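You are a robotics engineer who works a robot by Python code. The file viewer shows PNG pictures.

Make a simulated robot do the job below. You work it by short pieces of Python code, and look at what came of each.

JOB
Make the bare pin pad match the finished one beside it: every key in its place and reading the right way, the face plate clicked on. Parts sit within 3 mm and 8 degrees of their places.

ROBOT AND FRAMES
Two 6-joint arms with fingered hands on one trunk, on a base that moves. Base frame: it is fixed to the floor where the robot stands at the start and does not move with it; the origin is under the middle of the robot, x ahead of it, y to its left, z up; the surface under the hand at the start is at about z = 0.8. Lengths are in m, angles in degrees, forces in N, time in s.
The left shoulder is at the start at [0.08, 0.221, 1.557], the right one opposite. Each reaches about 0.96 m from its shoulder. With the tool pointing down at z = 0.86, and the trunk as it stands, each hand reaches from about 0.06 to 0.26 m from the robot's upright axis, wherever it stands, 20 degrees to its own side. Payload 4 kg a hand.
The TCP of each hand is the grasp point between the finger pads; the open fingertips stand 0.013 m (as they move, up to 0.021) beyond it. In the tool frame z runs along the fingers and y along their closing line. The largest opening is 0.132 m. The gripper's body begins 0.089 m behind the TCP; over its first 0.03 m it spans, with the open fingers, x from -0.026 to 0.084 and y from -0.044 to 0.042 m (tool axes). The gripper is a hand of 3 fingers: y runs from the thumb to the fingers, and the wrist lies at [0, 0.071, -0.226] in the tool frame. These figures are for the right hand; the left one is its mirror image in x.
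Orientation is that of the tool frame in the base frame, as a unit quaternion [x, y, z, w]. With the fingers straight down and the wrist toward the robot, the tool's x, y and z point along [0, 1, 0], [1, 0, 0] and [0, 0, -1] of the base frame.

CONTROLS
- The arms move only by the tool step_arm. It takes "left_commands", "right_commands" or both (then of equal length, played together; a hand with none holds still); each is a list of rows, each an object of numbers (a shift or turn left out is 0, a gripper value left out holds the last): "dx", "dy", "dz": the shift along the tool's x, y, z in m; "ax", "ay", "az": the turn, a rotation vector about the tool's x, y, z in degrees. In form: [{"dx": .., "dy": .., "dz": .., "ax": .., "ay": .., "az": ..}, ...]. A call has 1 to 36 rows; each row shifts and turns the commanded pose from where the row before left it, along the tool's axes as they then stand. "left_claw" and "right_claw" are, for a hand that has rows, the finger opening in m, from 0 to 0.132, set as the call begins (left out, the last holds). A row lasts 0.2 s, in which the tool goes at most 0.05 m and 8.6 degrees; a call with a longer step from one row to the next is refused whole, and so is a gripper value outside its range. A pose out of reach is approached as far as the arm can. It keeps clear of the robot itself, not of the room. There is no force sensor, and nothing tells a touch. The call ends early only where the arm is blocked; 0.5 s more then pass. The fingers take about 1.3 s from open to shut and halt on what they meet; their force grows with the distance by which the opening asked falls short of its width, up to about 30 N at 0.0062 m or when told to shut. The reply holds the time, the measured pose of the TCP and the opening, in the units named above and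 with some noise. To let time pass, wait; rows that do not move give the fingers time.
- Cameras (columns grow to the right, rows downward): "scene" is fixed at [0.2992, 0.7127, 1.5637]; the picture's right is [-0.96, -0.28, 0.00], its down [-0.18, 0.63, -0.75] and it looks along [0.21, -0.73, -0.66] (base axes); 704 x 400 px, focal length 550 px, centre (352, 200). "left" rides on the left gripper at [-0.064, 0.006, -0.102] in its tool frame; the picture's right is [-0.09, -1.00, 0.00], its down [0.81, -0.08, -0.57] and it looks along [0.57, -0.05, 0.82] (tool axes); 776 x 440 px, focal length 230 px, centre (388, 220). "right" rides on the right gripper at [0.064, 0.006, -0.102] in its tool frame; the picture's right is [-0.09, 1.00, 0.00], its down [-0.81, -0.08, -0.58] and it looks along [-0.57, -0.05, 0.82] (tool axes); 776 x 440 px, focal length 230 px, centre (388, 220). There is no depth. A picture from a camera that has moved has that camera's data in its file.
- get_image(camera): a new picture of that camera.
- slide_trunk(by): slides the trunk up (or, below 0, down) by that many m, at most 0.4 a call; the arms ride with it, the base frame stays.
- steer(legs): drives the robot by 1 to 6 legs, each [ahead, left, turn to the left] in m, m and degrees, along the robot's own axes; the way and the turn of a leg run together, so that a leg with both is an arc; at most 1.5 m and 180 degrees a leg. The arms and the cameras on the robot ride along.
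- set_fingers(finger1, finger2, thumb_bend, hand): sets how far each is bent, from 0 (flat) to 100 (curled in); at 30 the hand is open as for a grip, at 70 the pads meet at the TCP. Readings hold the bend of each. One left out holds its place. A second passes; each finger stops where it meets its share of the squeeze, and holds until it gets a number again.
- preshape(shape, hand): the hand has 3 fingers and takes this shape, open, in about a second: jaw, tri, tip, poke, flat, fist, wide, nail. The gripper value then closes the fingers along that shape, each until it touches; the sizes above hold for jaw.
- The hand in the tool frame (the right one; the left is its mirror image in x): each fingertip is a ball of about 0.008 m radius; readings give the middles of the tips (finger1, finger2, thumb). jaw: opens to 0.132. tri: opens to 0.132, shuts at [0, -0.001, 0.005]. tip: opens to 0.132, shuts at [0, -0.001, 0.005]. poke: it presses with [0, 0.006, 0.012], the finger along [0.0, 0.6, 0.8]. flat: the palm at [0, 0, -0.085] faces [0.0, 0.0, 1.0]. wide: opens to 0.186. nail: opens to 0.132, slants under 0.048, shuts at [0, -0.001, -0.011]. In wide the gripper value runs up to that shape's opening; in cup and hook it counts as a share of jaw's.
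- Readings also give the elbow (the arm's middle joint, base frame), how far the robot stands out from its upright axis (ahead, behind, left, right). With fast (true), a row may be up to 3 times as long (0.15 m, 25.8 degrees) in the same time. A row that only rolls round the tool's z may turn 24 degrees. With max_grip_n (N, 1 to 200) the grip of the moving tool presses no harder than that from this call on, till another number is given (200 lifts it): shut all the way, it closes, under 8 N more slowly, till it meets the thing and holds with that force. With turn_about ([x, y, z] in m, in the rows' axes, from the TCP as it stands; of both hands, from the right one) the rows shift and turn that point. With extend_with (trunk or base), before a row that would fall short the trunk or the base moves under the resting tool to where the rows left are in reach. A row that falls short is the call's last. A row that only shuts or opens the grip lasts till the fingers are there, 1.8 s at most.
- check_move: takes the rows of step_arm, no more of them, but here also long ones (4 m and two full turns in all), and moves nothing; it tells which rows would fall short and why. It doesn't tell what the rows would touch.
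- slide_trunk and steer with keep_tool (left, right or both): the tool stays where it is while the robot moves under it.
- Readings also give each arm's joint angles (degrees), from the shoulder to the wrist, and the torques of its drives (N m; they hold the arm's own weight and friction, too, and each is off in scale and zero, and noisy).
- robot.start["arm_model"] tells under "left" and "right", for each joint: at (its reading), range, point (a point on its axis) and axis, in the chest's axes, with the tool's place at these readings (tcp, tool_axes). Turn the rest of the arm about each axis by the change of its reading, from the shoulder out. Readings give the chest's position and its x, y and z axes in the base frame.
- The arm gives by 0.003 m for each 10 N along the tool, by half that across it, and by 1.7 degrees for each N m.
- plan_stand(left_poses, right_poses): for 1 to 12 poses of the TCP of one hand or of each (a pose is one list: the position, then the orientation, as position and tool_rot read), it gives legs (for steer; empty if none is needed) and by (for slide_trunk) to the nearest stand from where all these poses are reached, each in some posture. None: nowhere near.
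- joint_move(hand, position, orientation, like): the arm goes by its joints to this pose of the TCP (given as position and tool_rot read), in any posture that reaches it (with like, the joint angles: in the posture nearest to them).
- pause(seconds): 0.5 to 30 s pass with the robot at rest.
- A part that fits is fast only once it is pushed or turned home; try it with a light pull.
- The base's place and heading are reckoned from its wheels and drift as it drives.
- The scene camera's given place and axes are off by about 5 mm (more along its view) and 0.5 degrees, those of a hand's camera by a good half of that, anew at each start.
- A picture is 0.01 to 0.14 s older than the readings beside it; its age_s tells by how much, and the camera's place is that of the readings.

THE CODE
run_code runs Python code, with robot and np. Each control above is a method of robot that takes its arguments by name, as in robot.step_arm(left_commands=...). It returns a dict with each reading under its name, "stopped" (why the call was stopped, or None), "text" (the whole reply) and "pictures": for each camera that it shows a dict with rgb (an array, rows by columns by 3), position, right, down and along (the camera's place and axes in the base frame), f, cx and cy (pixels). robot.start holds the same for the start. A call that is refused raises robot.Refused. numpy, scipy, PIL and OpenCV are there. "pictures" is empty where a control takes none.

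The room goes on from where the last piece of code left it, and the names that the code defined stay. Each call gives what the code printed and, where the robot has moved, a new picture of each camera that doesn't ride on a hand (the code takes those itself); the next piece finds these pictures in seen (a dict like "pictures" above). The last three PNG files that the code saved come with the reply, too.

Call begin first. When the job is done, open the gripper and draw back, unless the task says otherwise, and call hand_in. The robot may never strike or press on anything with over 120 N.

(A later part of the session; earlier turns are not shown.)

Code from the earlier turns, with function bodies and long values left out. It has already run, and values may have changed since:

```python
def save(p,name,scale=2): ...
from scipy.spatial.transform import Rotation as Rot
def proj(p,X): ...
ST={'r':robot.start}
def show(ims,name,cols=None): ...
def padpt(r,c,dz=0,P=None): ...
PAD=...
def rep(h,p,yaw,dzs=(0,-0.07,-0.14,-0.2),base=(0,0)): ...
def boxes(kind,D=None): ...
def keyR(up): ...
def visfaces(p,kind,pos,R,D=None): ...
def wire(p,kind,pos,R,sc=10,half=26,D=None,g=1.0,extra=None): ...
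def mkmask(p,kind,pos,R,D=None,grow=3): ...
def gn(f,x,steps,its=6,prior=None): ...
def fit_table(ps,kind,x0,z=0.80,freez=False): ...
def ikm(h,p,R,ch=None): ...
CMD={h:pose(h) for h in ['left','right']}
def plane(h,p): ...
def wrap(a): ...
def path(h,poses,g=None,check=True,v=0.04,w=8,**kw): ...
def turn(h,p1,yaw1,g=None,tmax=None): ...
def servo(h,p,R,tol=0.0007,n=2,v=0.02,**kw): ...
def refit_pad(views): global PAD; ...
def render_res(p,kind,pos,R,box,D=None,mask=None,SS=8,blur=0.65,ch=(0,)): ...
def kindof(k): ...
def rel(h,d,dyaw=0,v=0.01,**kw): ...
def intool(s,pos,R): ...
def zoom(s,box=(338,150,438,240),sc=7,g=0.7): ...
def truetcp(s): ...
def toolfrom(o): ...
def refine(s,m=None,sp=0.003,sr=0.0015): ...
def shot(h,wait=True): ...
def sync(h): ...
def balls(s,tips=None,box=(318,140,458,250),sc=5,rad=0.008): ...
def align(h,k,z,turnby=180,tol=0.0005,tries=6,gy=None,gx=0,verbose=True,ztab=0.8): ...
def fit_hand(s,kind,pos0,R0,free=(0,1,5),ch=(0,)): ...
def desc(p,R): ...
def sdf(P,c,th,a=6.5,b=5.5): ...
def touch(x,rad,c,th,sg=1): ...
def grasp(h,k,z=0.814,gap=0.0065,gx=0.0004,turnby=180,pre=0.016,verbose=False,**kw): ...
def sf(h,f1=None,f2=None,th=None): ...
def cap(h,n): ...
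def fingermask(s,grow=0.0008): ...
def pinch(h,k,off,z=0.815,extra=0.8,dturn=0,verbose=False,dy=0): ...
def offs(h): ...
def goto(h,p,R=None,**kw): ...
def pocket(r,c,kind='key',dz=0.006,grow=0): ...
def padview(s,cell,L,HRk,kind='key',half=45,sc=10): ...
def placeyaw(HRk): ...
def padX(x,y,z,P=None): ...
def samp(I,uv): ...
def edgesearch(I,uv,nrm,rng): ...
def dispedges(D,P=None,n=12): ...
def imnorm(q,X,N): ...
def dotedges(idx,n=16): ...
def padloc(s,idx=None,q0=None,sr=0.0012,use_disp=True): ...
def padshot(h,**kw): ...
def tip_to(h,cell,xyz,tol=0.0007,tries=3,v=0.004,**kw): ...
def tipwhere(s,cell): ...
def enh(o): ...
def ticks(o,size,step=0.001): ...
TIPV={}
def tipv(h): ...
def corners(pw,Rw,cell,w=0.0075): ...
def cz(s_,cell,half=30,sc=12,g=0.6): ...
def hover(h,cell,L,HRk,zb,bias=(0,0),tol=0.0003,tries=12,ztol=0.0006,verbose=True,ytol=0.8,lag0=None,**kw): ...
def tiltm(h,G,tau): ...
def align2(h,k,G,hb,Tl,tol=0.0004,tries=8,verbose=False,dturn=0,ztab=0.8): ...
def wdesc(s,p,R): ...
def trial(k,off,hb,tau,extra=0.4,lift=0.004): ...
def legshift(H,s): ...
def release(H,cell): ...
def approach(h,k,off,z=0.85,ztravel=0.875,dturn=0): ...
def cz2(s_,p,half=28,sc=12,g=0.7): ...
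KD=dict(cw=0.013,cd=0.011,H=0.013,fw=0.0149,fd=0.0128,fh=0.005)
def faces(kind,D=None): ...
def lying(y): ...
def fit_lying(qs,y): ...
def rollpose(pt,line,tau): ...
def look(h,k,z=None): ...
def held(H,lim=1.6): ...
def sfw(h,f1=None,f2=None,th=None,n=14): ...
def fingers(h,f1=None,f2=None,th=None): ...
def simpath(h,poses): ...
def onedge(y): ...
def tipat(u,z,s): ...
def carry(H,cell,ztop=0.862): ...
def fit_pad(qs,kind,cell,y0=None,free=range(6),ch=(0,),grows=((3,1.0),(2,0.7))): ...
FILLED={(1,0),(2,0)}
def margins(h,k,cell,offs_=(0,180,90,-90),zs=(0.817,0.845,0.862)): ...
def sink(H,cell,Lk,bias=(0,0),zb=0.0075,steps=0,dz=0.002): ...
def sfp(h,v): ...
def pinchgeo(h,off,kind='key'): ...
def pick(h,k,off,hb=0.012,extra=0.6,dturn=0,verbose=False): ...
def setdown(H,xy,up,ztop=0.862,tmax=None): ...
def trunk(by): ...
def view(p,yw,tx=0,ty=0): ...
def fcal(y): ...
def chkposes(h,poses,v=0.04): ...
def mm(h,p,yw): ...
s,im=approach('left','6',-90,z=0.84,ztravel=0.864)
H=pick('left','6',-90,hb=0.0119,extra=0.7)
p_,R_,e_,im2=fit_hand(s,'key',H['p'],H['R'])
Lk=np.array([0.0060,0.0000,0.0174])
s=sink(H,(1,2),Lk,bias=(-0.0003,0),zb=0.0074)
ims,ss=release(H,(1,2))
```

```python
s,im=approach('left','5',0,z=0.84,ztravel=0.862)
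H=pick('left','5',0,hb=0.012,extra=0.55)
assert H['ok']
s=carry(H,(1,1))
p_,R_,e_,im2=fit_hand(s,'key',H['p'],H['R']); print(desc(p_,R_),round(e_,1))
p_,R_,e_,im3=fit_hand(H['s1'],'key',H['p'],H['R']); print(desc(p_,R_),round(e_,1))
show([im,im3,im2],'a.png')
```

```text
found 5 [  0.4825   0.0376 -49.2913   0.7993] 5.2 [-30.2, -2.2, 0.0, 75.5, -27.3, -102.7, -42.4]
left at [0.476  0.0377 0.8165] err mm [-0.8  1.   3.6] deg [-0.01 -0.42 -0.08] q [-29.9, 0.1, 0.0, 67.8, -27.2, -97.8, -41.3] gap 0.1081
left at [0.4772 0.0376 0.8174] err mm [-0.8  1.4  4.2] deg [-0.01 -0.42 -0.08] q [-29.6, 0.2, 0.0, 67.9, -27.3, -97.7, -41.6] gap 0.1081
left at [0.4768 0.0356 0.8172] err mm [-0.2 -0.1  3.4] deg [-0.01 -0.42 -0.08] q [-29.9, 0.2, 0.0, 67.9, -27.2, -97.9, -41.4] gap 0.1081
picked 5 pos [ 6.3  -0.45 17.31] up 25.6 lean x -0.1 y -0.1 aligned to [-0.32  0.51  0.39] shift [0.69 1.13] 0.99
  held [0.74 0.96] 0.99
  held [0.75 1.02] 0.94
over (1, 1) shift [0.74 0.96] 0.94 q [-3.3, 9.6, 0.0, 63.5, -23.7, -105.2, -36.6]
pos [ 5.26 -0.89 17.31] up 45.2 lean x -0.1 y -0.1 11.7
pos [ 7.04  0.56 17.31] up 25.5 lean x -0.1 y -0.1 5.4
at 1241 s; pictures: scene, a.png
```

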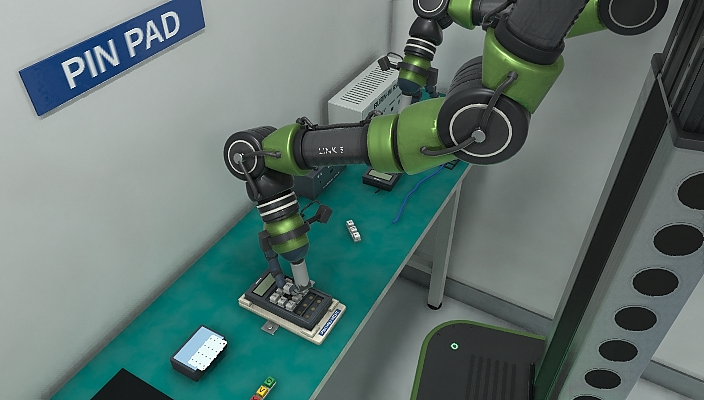

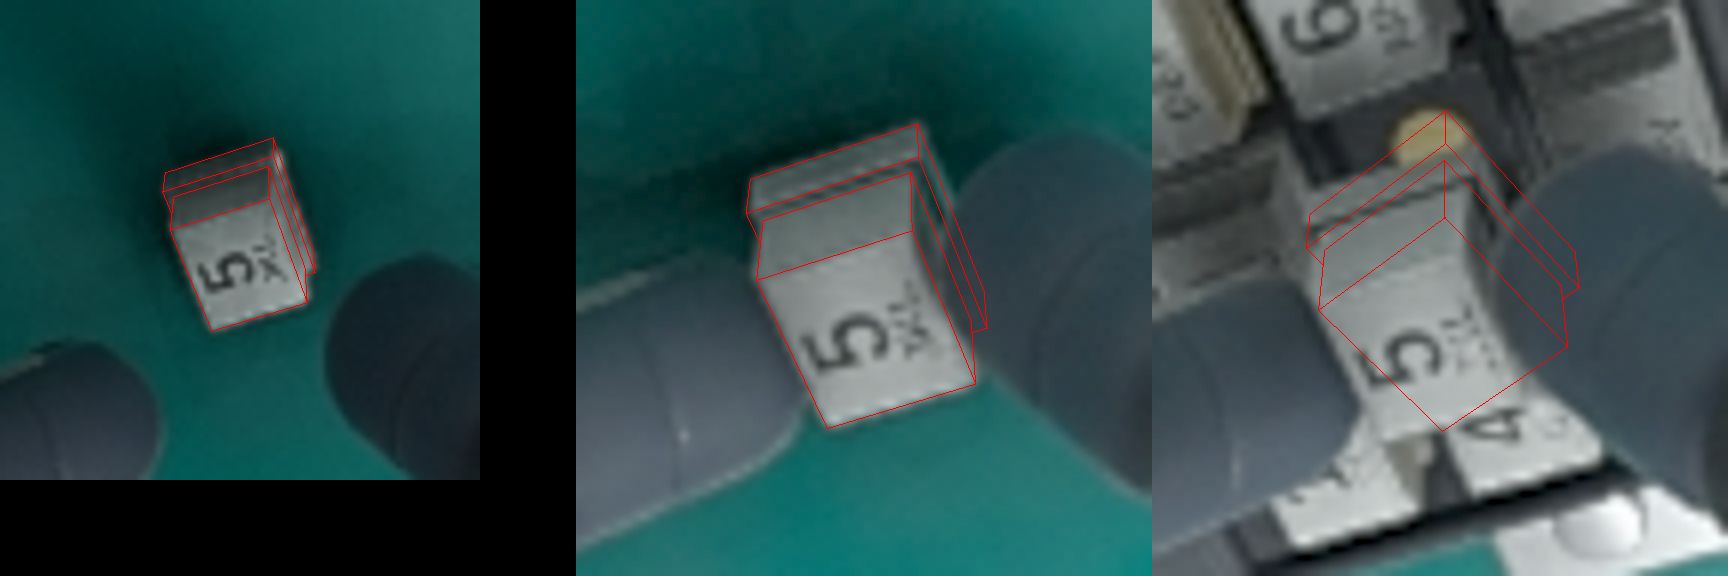

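```python
Lk=np.array([0.00665,0.00015,0.0173])
s=sink(H,(1,1),Lk,zb=0.0099)
FILLED.add((1,1)); ims,ss=release(H,(1,1)); show(ims,'a.png')
```

```text
hover right/up/z [ 0.14 -0.36 -5.75] yaw 0 lag 0.8 143 0.13 
  hover right/up/z [ 0.54  0.24 -1.44] yaw 0 lag 2.2 138 0.13 TOUCH
  hover right/up/z [0.05 0.2  0.18] yaw 0 lag 0.4 137 0.14 
lined up True [0.72 0.69] 0.94
seated? right/up/z [0.18 2.31 0.47] turn [0.  0.  0.3] 16.0
at 1249 s; pictures: scene, a.png
```

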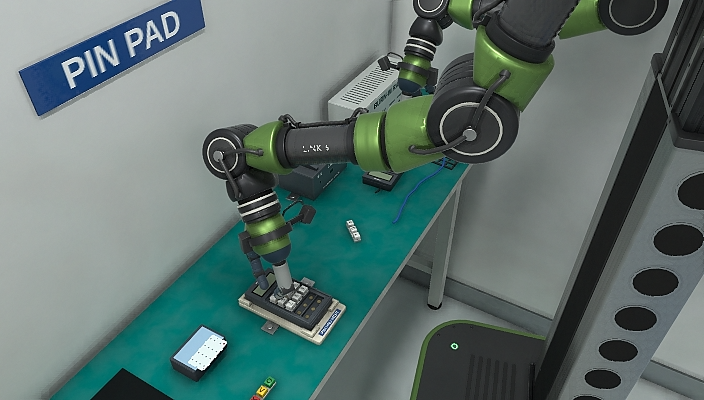

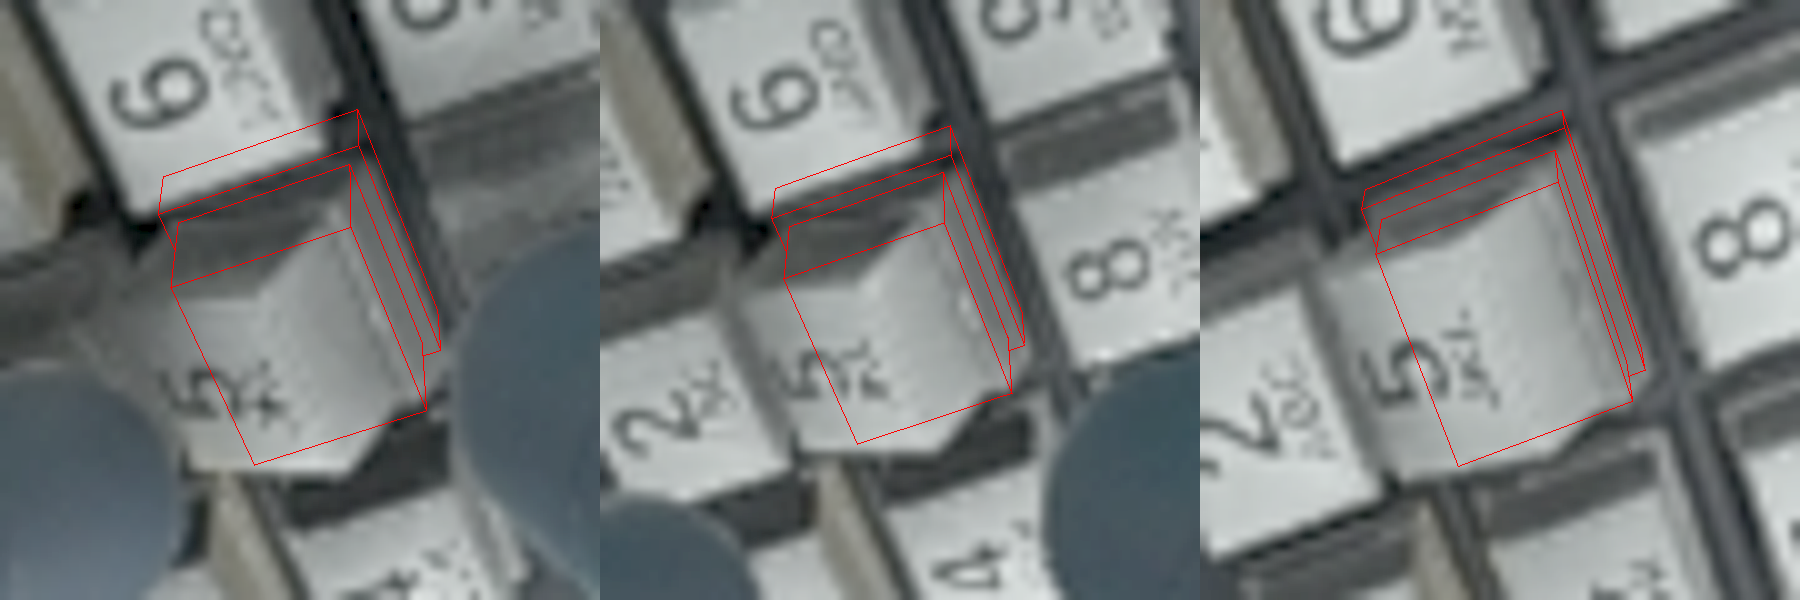

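```python
rel('left',[0,0,0.004],v=0.006)
V=[ss[1],ss[2]]
pc=padpt(1,1)
turn('left',[pc[0]+0.02,pc[1]-0.02,0.868],-90); V.append(padshot('left'))
turn('left',[pc[0]+0.03,pc[1]-0.025,0.868],-128); V.append(padshot('left'))
turn('left',[pc[0]+0.01,pc[1]-0.03,0.868],-165); V.append(padshot('left'))
ims=[]
for s in V:
    c_=proj(s['o'],padpt(1,1,0.01)).astype(int); ims.append(zoom(s,(c_[0]-36,c_[1]-36,c_[0]+36,c_[1]+36),9,g=1.0)); print(s['o']['n'],s['o']['rms'])
show(ims,'a.png',3)
```

```text
139 0.11872474777319363
167 0.10792105874002864
138 0.1198352318486838
126 0.1273105796737978
154 0.10349186362475622
at 1256 s; pictures: scene, a.png
```

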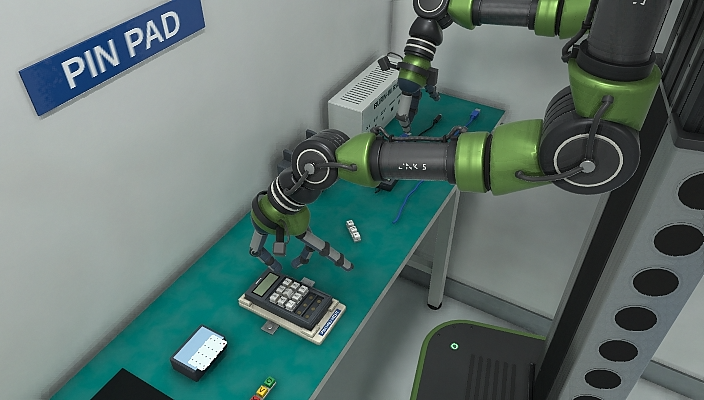

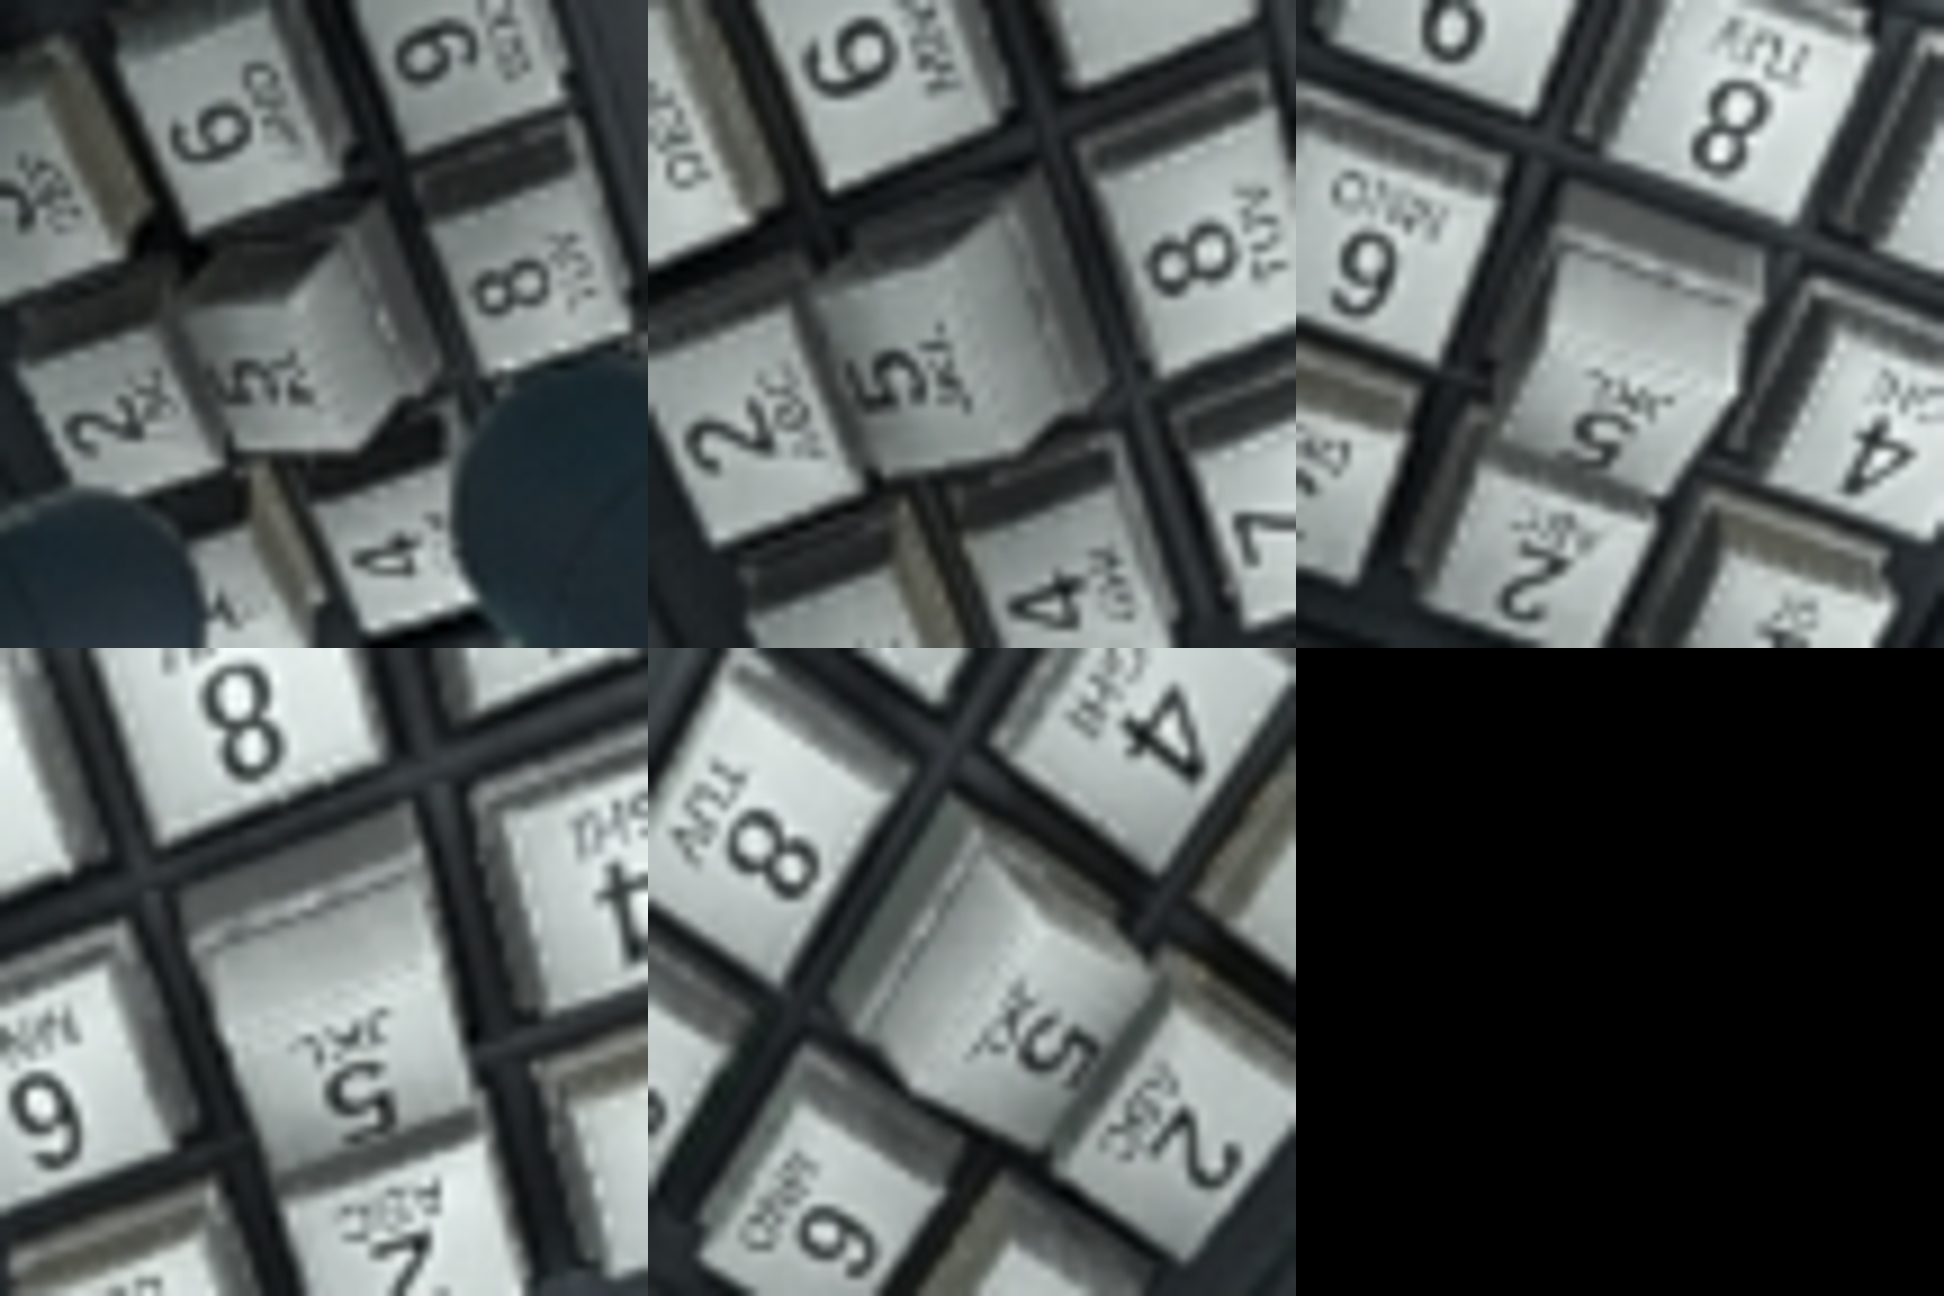

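```python
print(KD)
K_=keyR(PAD['head'])
def kp(z,cell=(1,1)):
    piv=np.array([0,0,0.010]); R=Rot.from_rotvec(np.radians(z[3:])).as_matrix(); return padpt(*cell)+K_@(z[:3]+piv-R@piv),K_@R
for a0 in (-35,-45):
    z,e,w=fit_pad([s['o'] for s in V[1:]],'key',(1,1),y0=[0,0.0035,0.0005,a0,0,0],grows=((1,0.9),(1,0.7)))
    print((z[:3]*1000).round(2),z[3:].round(1),e)
show([wire(s['o'],'key',*w,half=30,sc=10) for s in V],'a.png',3)
for nm,P in dict(topN=[0,.0055,.013],topS=[0,-.0055,.013],botN=[0,.0064,0],botS=[0,-.0064,0],flS=[0,-.0064,.005],flN=[0,.0064,.005]).items(): print(nm,((K_.T@(w[0]+w[1]@P-padpt(1,1)))*1000).round(1))
```

```text
{'cw': 0.013, 'cd': 0.011, 'H': 0.013, 'fw': 0.0149, 'fd': 0.0128, 'fh': 0.005}
[-0.11  3.17  1.55] [-27.9   1.4   0.5] 7.84181663773843
[-0.1   3.17  1.55] [-28.7   1.1   0.5] 7.725509909746272
topN [-0.1  9.4 11.5]
topS [ 0.  -0.2 16.8]
botN [-0.4  4.  -0.3]
botS [-0.2 -7.2  5.8]
flS [-0.1 -4.8 10.2]
flN [-0.3  6.4  4.1]
at 1256 s; pictures: a.png
```

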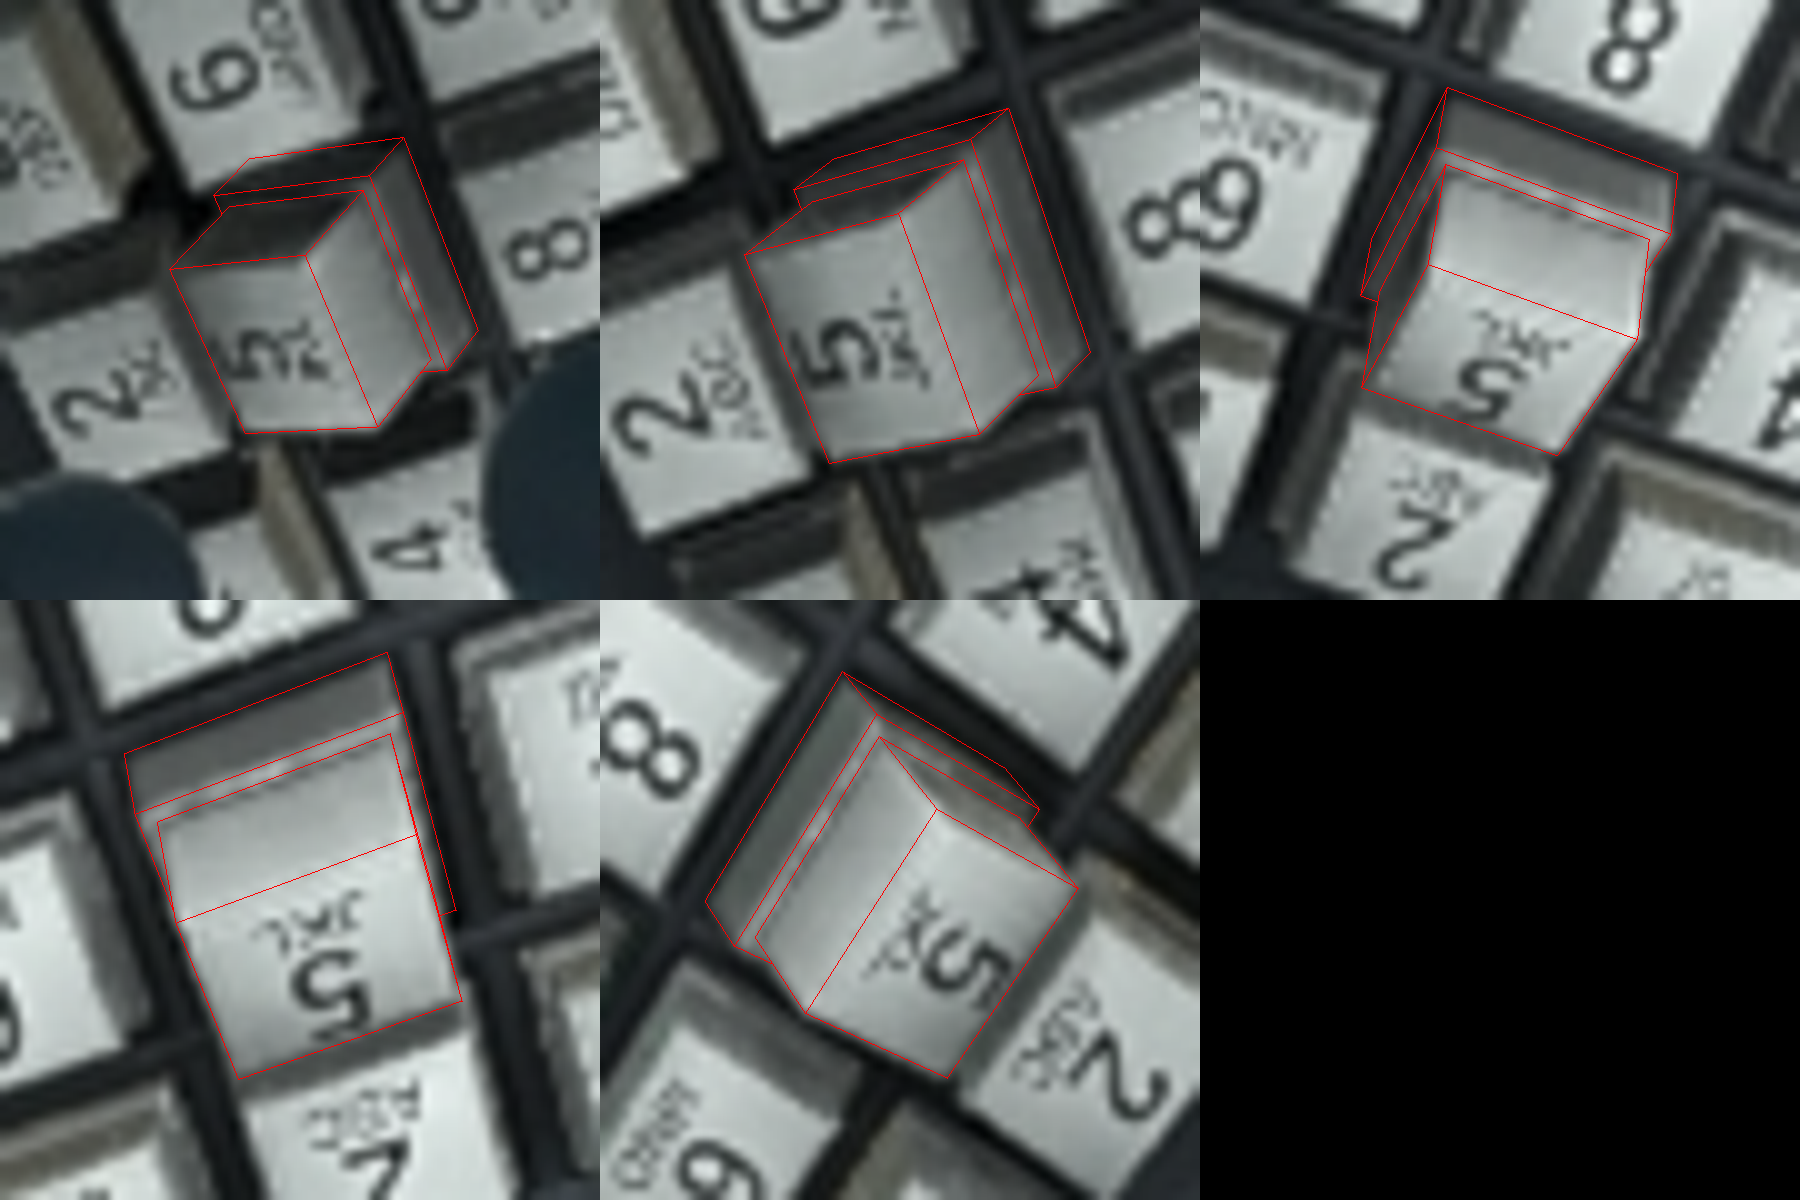

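```python
turn('left',[pc[0]+0.0,pc[1]+0.045,0.872],-104)
cap('left',200); sfw('left',0,48,10,5); r=sf('left',0,48,10); print(r['left_bend'],r['left_fingertips'])
T_=[np.array(shot('left')['tips'][1]) for i in range(3)]; TIPV['left']=np.mean(T_,0); TIPV['left'][0]=0.012; print(TIPV)
s=tip_to('left',(1,1),[0,0.0045,0.028]); print(tipwhere(s,(1,1))*1000,s['o']['n'])
def k5(s,y0):
    z,e,w=fit_pad([s['o']],'key',(1,1),y0=y0,free=(1,2,3),grows=((1,0.9),(1,0.7))); print('  key',(z[:3]*1000).round(2),z[3:].round(1),round(e,1)); return z,w
z5=z.copy(); w5=kp(z5)
save(s,'a.png'); show([wire(s['o'],'key',*w5,half=45,sc=8),balls(s,[TIPV['left']],box=(260,140,400,260),sc=6)],'b.png')
```

```text
Traceback (most recent call last):
  File "code143", line 3, in <module>
    cap('left',200); sfw('left',0,48,10,5); r=sf('left',0,48,10); print(r['left_bend'],r['left_fingertips'])
                     ~~~^^^^^^^^^^^^^^^^^^
  File "code77", line 6, in sfw
    raise Stop('fingers %s'%bb)
Stop: fingers [0.0, 48.0, 5.0]
at 1264 s; pictures: scene
```

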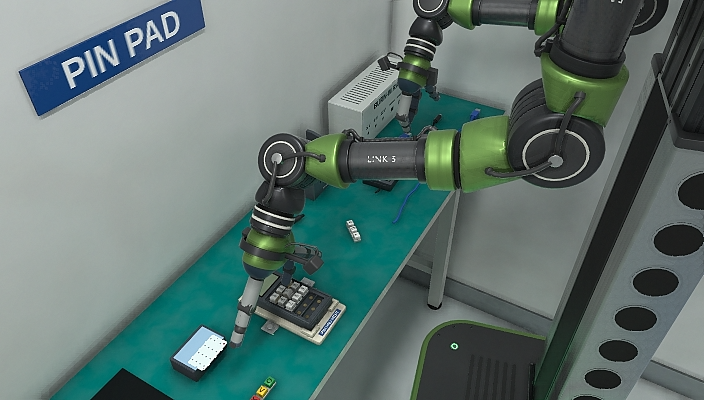

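```python
r=sf('left',0,48,0); print(r['left_bend'],r['left_fingertips'])
T_=[np.array(shot('left')['tips'][1]) for i in range(3)]; TIPV['left']=np.mean(T_,0); TIPV['left'][0]=0.012; print(TIPV)
s=tip_to('left',(1,1),[0,0.0045,0.028]); print(tipwhere(s,(1,1))*1000,s['o']['n'])
def k5(s,y0):
    z,e,w=fit_pad([s['o']],'key',(1,1),y0=y0,free=(1,2,3),grows=((1,0.9),(1,0.7))); print('  key',(z[:3]*1000).round(2),z[3:].round(1),round(e,1)); return z,w
z5=z.copy(); w5=kp(z5)
save(s,'a.png'); show([wire(s['o'],'key',*w5,half=45,sc=8),balls(s,[TIPV['left']],box=(260,140,400,260),sc=6)],'b.png')
```

```text
[0.0, 48.0, 2.0] [[-0.0126, 0.1033, -0.0132], [0.0124, 0.0439, 0.0049], [0.0001, -0.1034, -0.0144]]
{'left': array([0.012 , 0.0439, 0.0049])}
[ 1.0259  4.4541 27.48  ] 156
at 1271 s; pictures: scene, a.png, b.png
```

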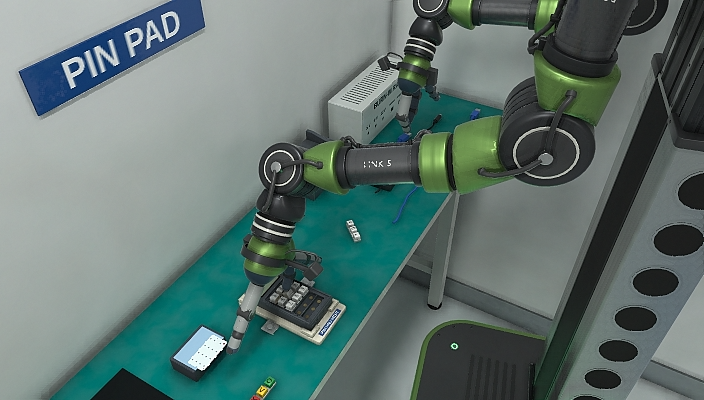

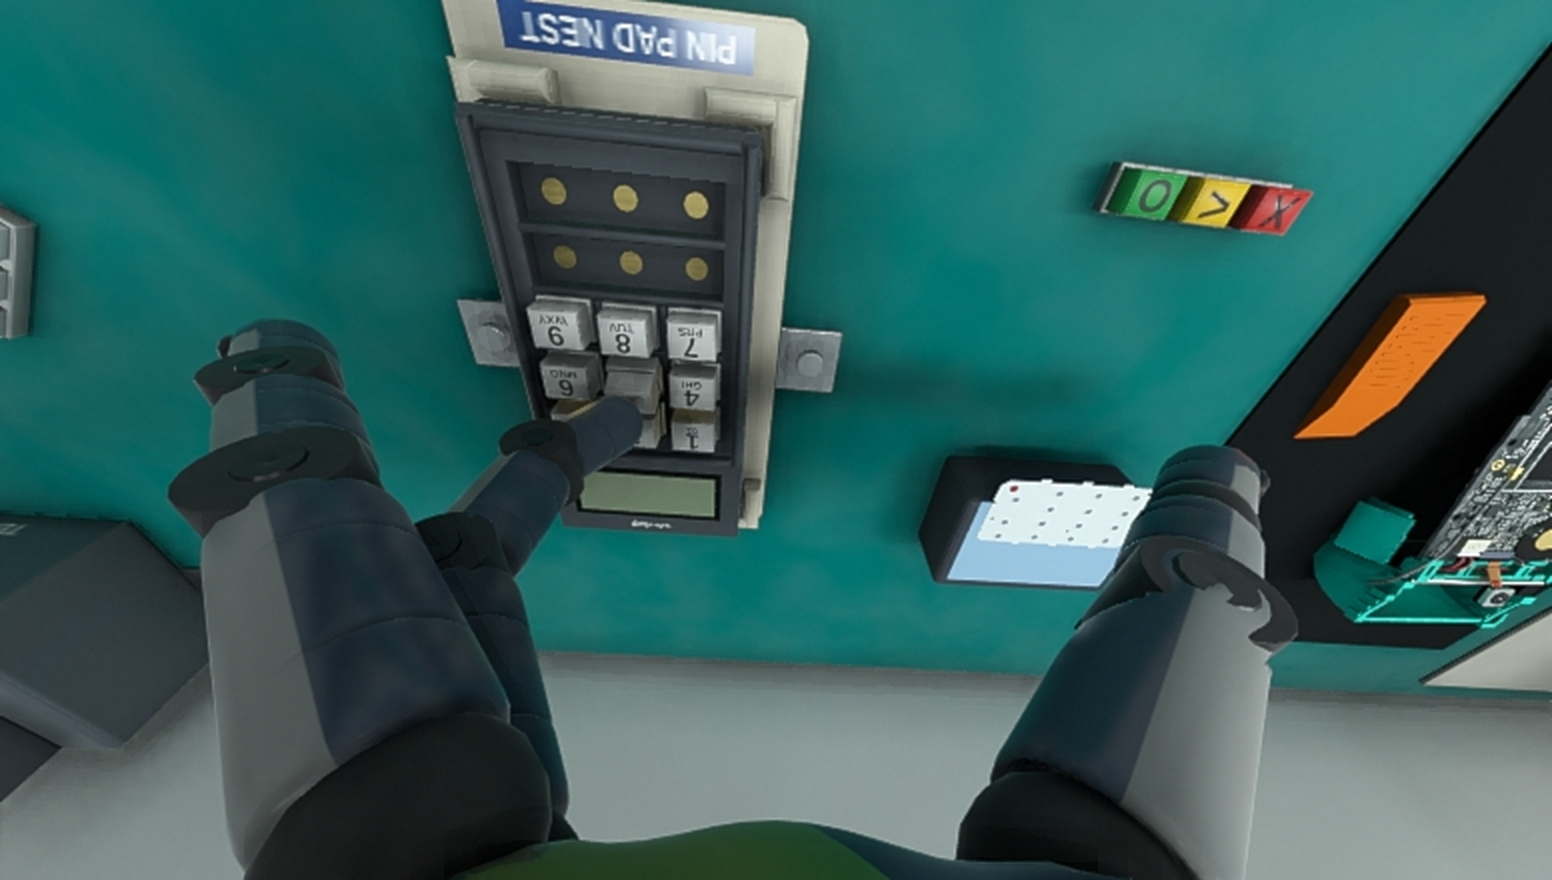

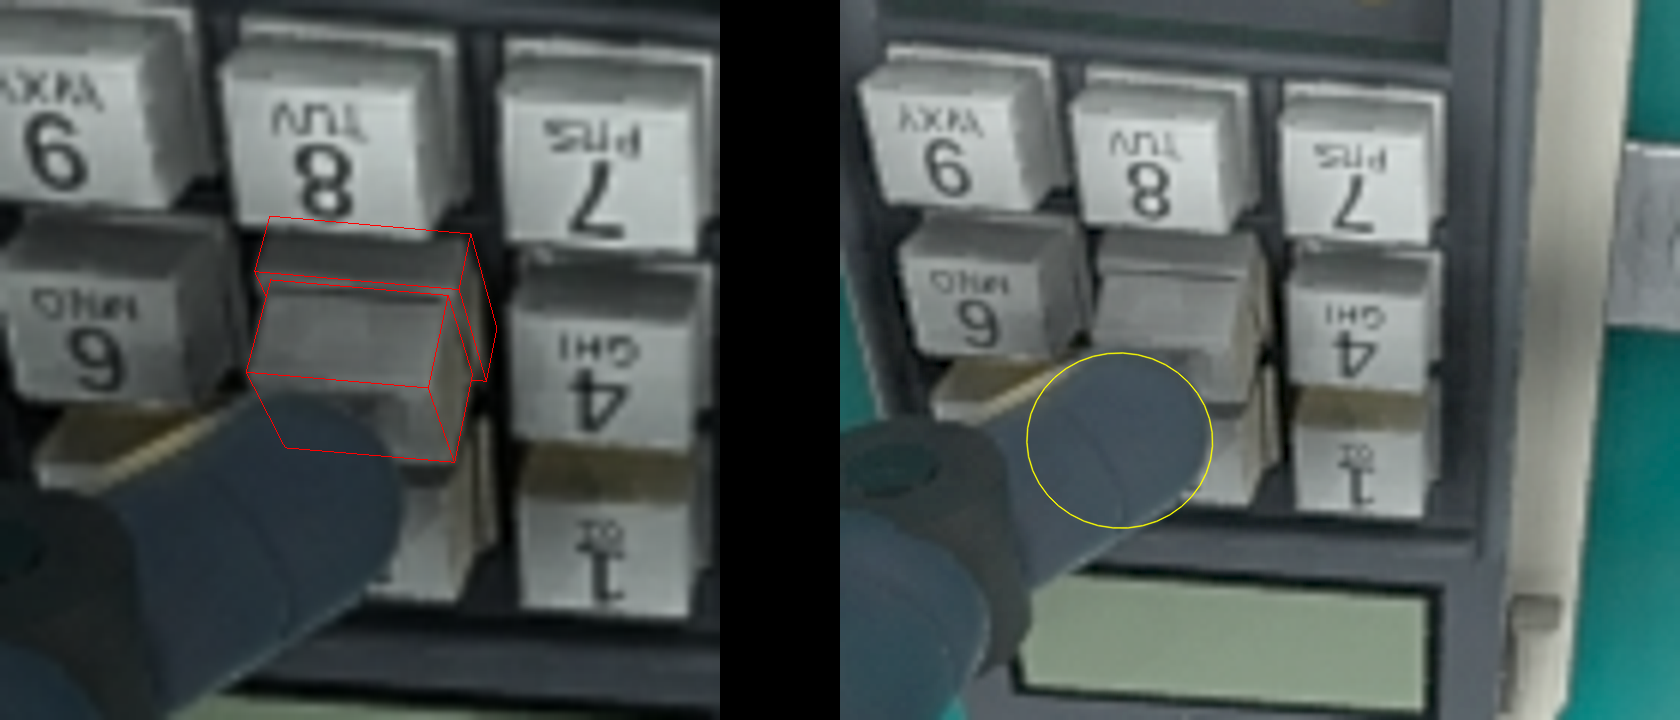

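```python
ims=[]
def stepto(xyz,cell=(1,1)):
    global s
    d=K_@(np.array(xyz)/1000-tipwhere(s,cell)); rel('left',d,v=0.002); s=padshot('left')
    print(xyz,(tipwhere(s,cell)*1000).round(1),'tip',s['tips'][1],'lag %.1f'%((s['t']-CMD['left'][0])[2]*1000)); ims.append(wire(s['o'],'key',*w5,half=32,sc=9,g=0.7))
for P in [(0.5,4.5,24.5),(0.5,4.0,23.2),(0.5,2.8,22.6),(0.5,1.5,22.1)]: stepto(P)
show(ims,'a.png',2)
```

```text
(0.5, 4.5, 24.5) [-0.4  4.7 27.6] tip [0.0122 0.0444 0.0069] lag 2.7
left at [0.5716 0.21   0.8536] err mm [4.4 1.  7.3] deg [-0.78 -0.71 -0.36] q [0.9, -0.9, 0.0, 75.9, -41.0, -68.1, -91.6] gap 0.1927
(0.5, 4.0, 23.2) [-0.8  5.2 26.3] tip [0.0123 0.0501 0.0046] lag 5.6
left at [0.5679 0.2087 0.8471] err mm [3.4 0.4 4.4] deg [-0.33 -0.77 -0.14] q [0.4, -1.1, 0.0, 75.0, -41.7, -67.7, -90.1] gap 0.1927
(0.5, 2.8, 22.6) [ 3.6  4.2 21.8] tip [0.0111 0.0482 0.0063] lag 4.8
left at [0.5682 0.2099 0.8472] err mm [ 5.5 -2.1  4.2] deg [-0.68 -0.84 -0.02] q [1.0, -1.2, 0.0, 75.2, -41.4, -67.3, -90.5] gap 0.1927
(0.5, 1.5, 22.1) [ 0.8  3.4 22.2] tip [0.0111 0.0497 0.0058] lag 4.7
at 1277 s; pictures: scene, a.png
```

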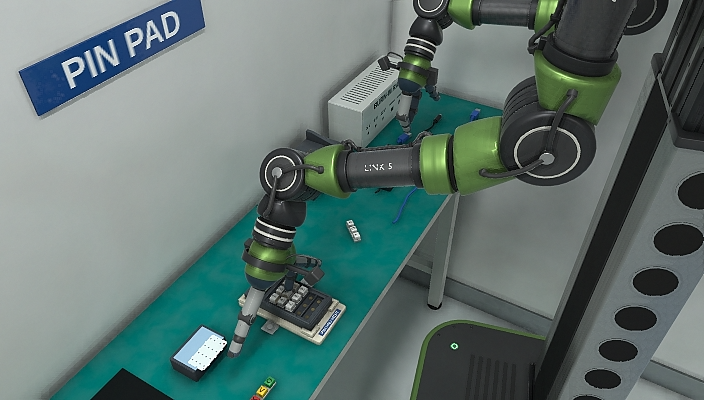

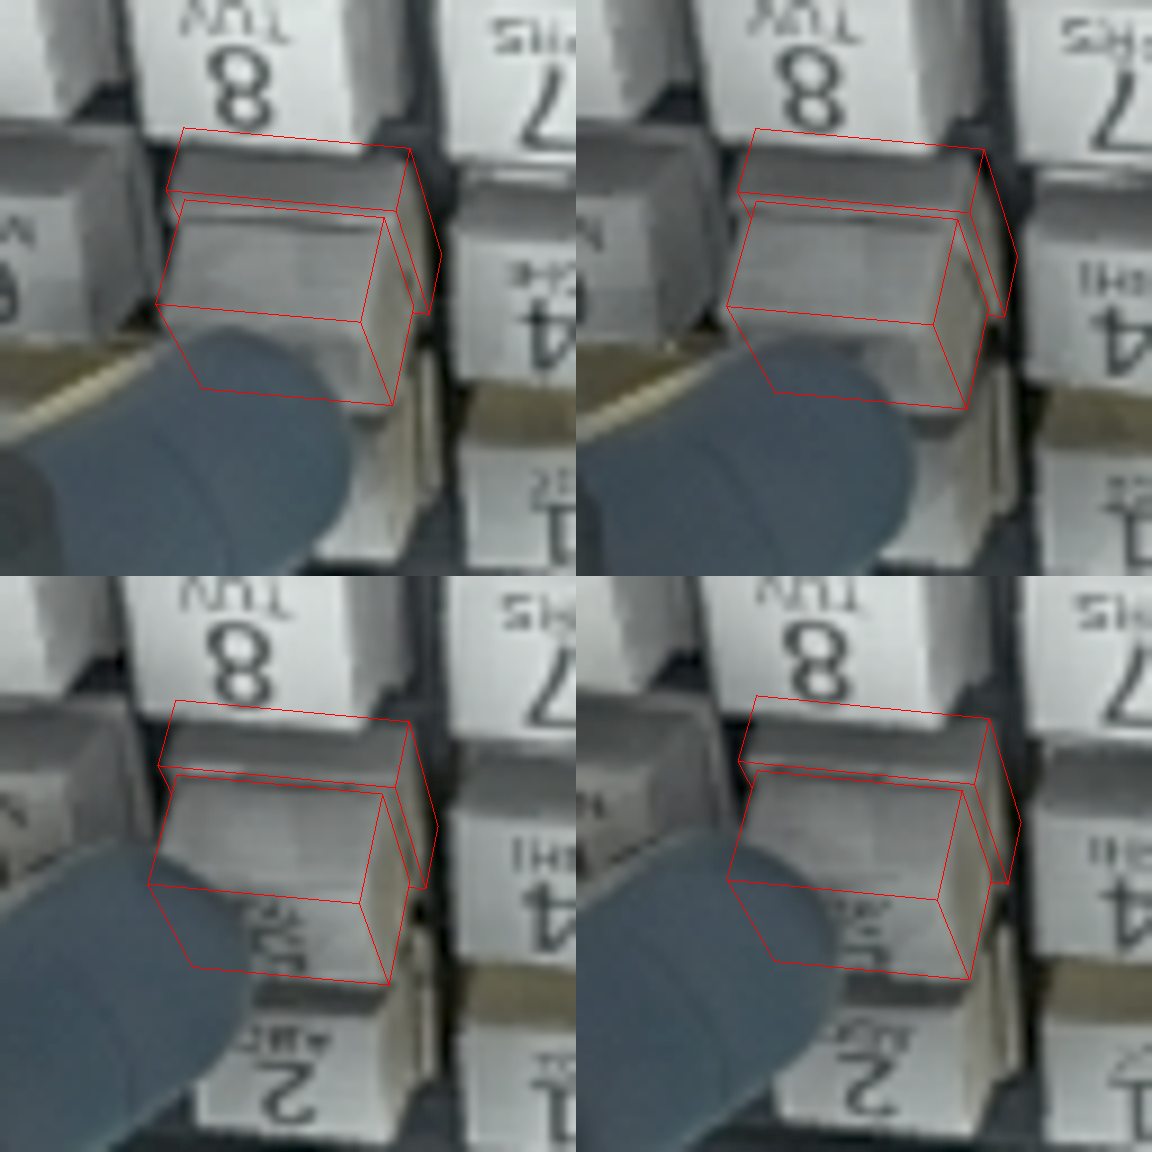

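```python
rel('left',[0,0,0.008],v=0.004); rel('left',[0,0,0.012],v=0.006)
rel('left',K_@[0,0.025,0],v=0.012); V=[padshot('left')]
rel('left',K_@[-0.03,0,0],v=0.015); V.append(padshot('left'))
rel('left',K_@[0.06,-0.005,0],v=0.015); V.append(padshot('left'))
z,e,w=fit_pad([s_['o'] for s_ in V],'key',(1,1),y0=z5,grows=((1,0.9),(1,0.7))); print((z[:3]*1000).round(2),z[3:].round(1),e)
show([wire(s_['o'],'key',*w,half=50,sc=6) for s_ in V],'a.png',3); print(V[-1]['tips'])
```

```text
[-2.56  3.52  2.14] [-24.3 -14.3   2.9] 19.539436044551046
[[-0.0126  0.1033 -0.0132]
 [ 0.0122  0.0397  0.0058]
 [ 0.0001 -0.1034 -0.0144]]
at 1284 s; pictures: scene, a.png
```

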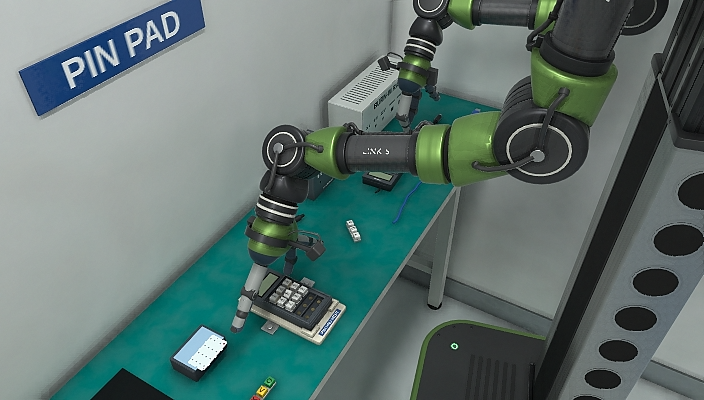

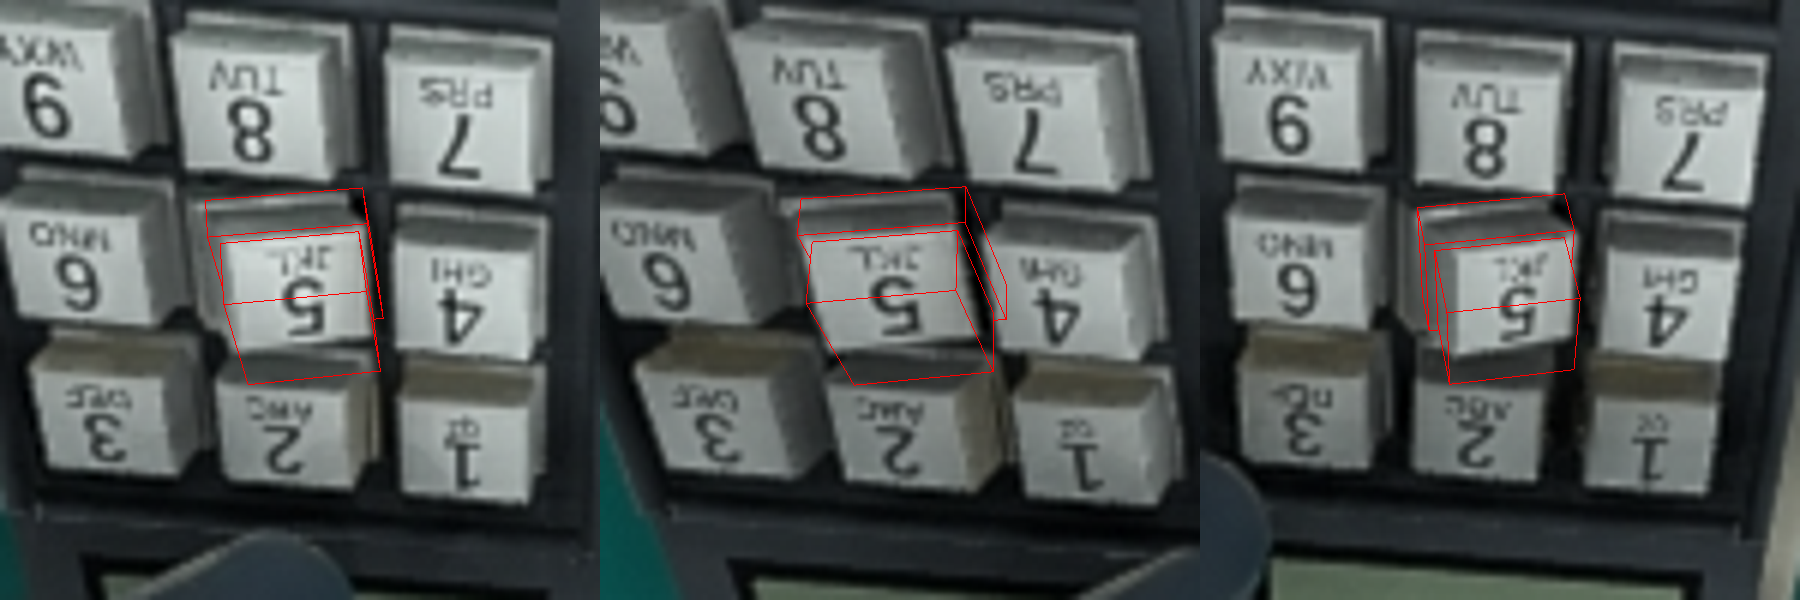

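```python
best=None
for y0 in ([-0.003,0,0.002,0,-23,0],[-0.002,0,0.001,0,-15,0],[-0.003,0.0005,0.003,5,-22,2]):
    z,e,w=fit_pad([s_['o'] for s_ in V],'key',(1,1),y0=y0,grows=((1,0.9),(1,0.7))); print((z[:3]*1000).round(2),z[3:].round(1),e)
    if best is None or e<best[1]: best=(z,e,w)
z5,e,w5=best
def corners5(w):
    for nm,P in dict(topE=[.0065,0,.013],topW=[-.0065,0,.013],botE=[.00745,0,0],botW=[-.00745,0,0],flW=[-.00745,0,.005],botN=[0,.0064,0],botS=[0,-.0064,0]).items(): print(nm,((K_.T@(w[0]+w[1]@P-padpt(1,1)))*1000).round(1),end='; ')
corners5(w5)
show([wire(s_['o'],'key',*w5,half=30,sc=10) for s_ in V],'a.png',3)
```

```text
[-1.84 -0.54  1.85] [ -7.1 -25.2  -0.2] 15.67728516256004
[-1.68 -0.29  0.76] [ -7.2 -18.2   0.5] 18.861293993052453
[-1.76  0.33  1.86] [  5.  -28.1   1.1] 11.578108490814836
topE [ 2.6  0.  17.6]; topW [-8.9  0.1 11.4]; botE [9.5 1.2 6.6]; botW [-3.6  1.2 -0.4]; flW [-6.   0.8  4. ]; botN [2.7 7.6 3.6]; botS [ 3.2 -5.2  2.6];
at 1284 s; pictures: a.png
```

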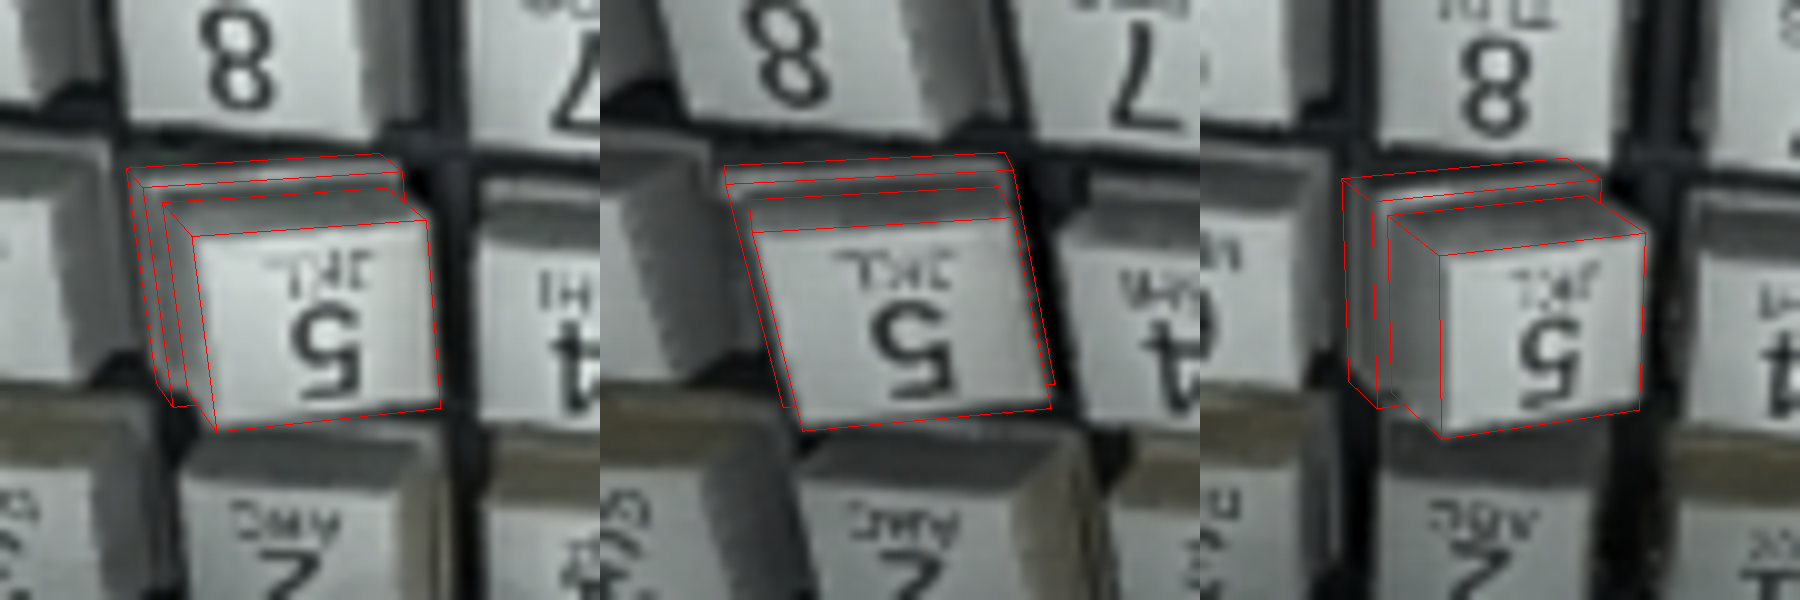

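```python
rel('left',[0,0,0.012],v=0.01); rel('left',K_@[-0.05,0.0,0],v=0.02)
FS={}
for b_ in (48,66,74,82):
    sf('left',0,b_,0); sf('left',0,b_,0); FS[b_]=shot('left'); print(b_,ST['r']['left_bend'],FS[b_]['tips'][1])
show([zoom(FS[b_],(210,150,450,310),4) for b_ in FS],'a.png',2)
```

```text
48 [0.0, 48.0, 6.0] [0.0122 0.0439 0.0051]
66 [0.0, 66.0, 6.0] [0.0118 0.015  0.0052]
74 [0.0, 74.0, 6.0] [ 0.0121  0.0016 -0.0004]
82 [0.0, 82.0, 6.0] [ 0.0129 -0.0109 -0.0118]
at 1295 s; pictures: scene, a.png
```

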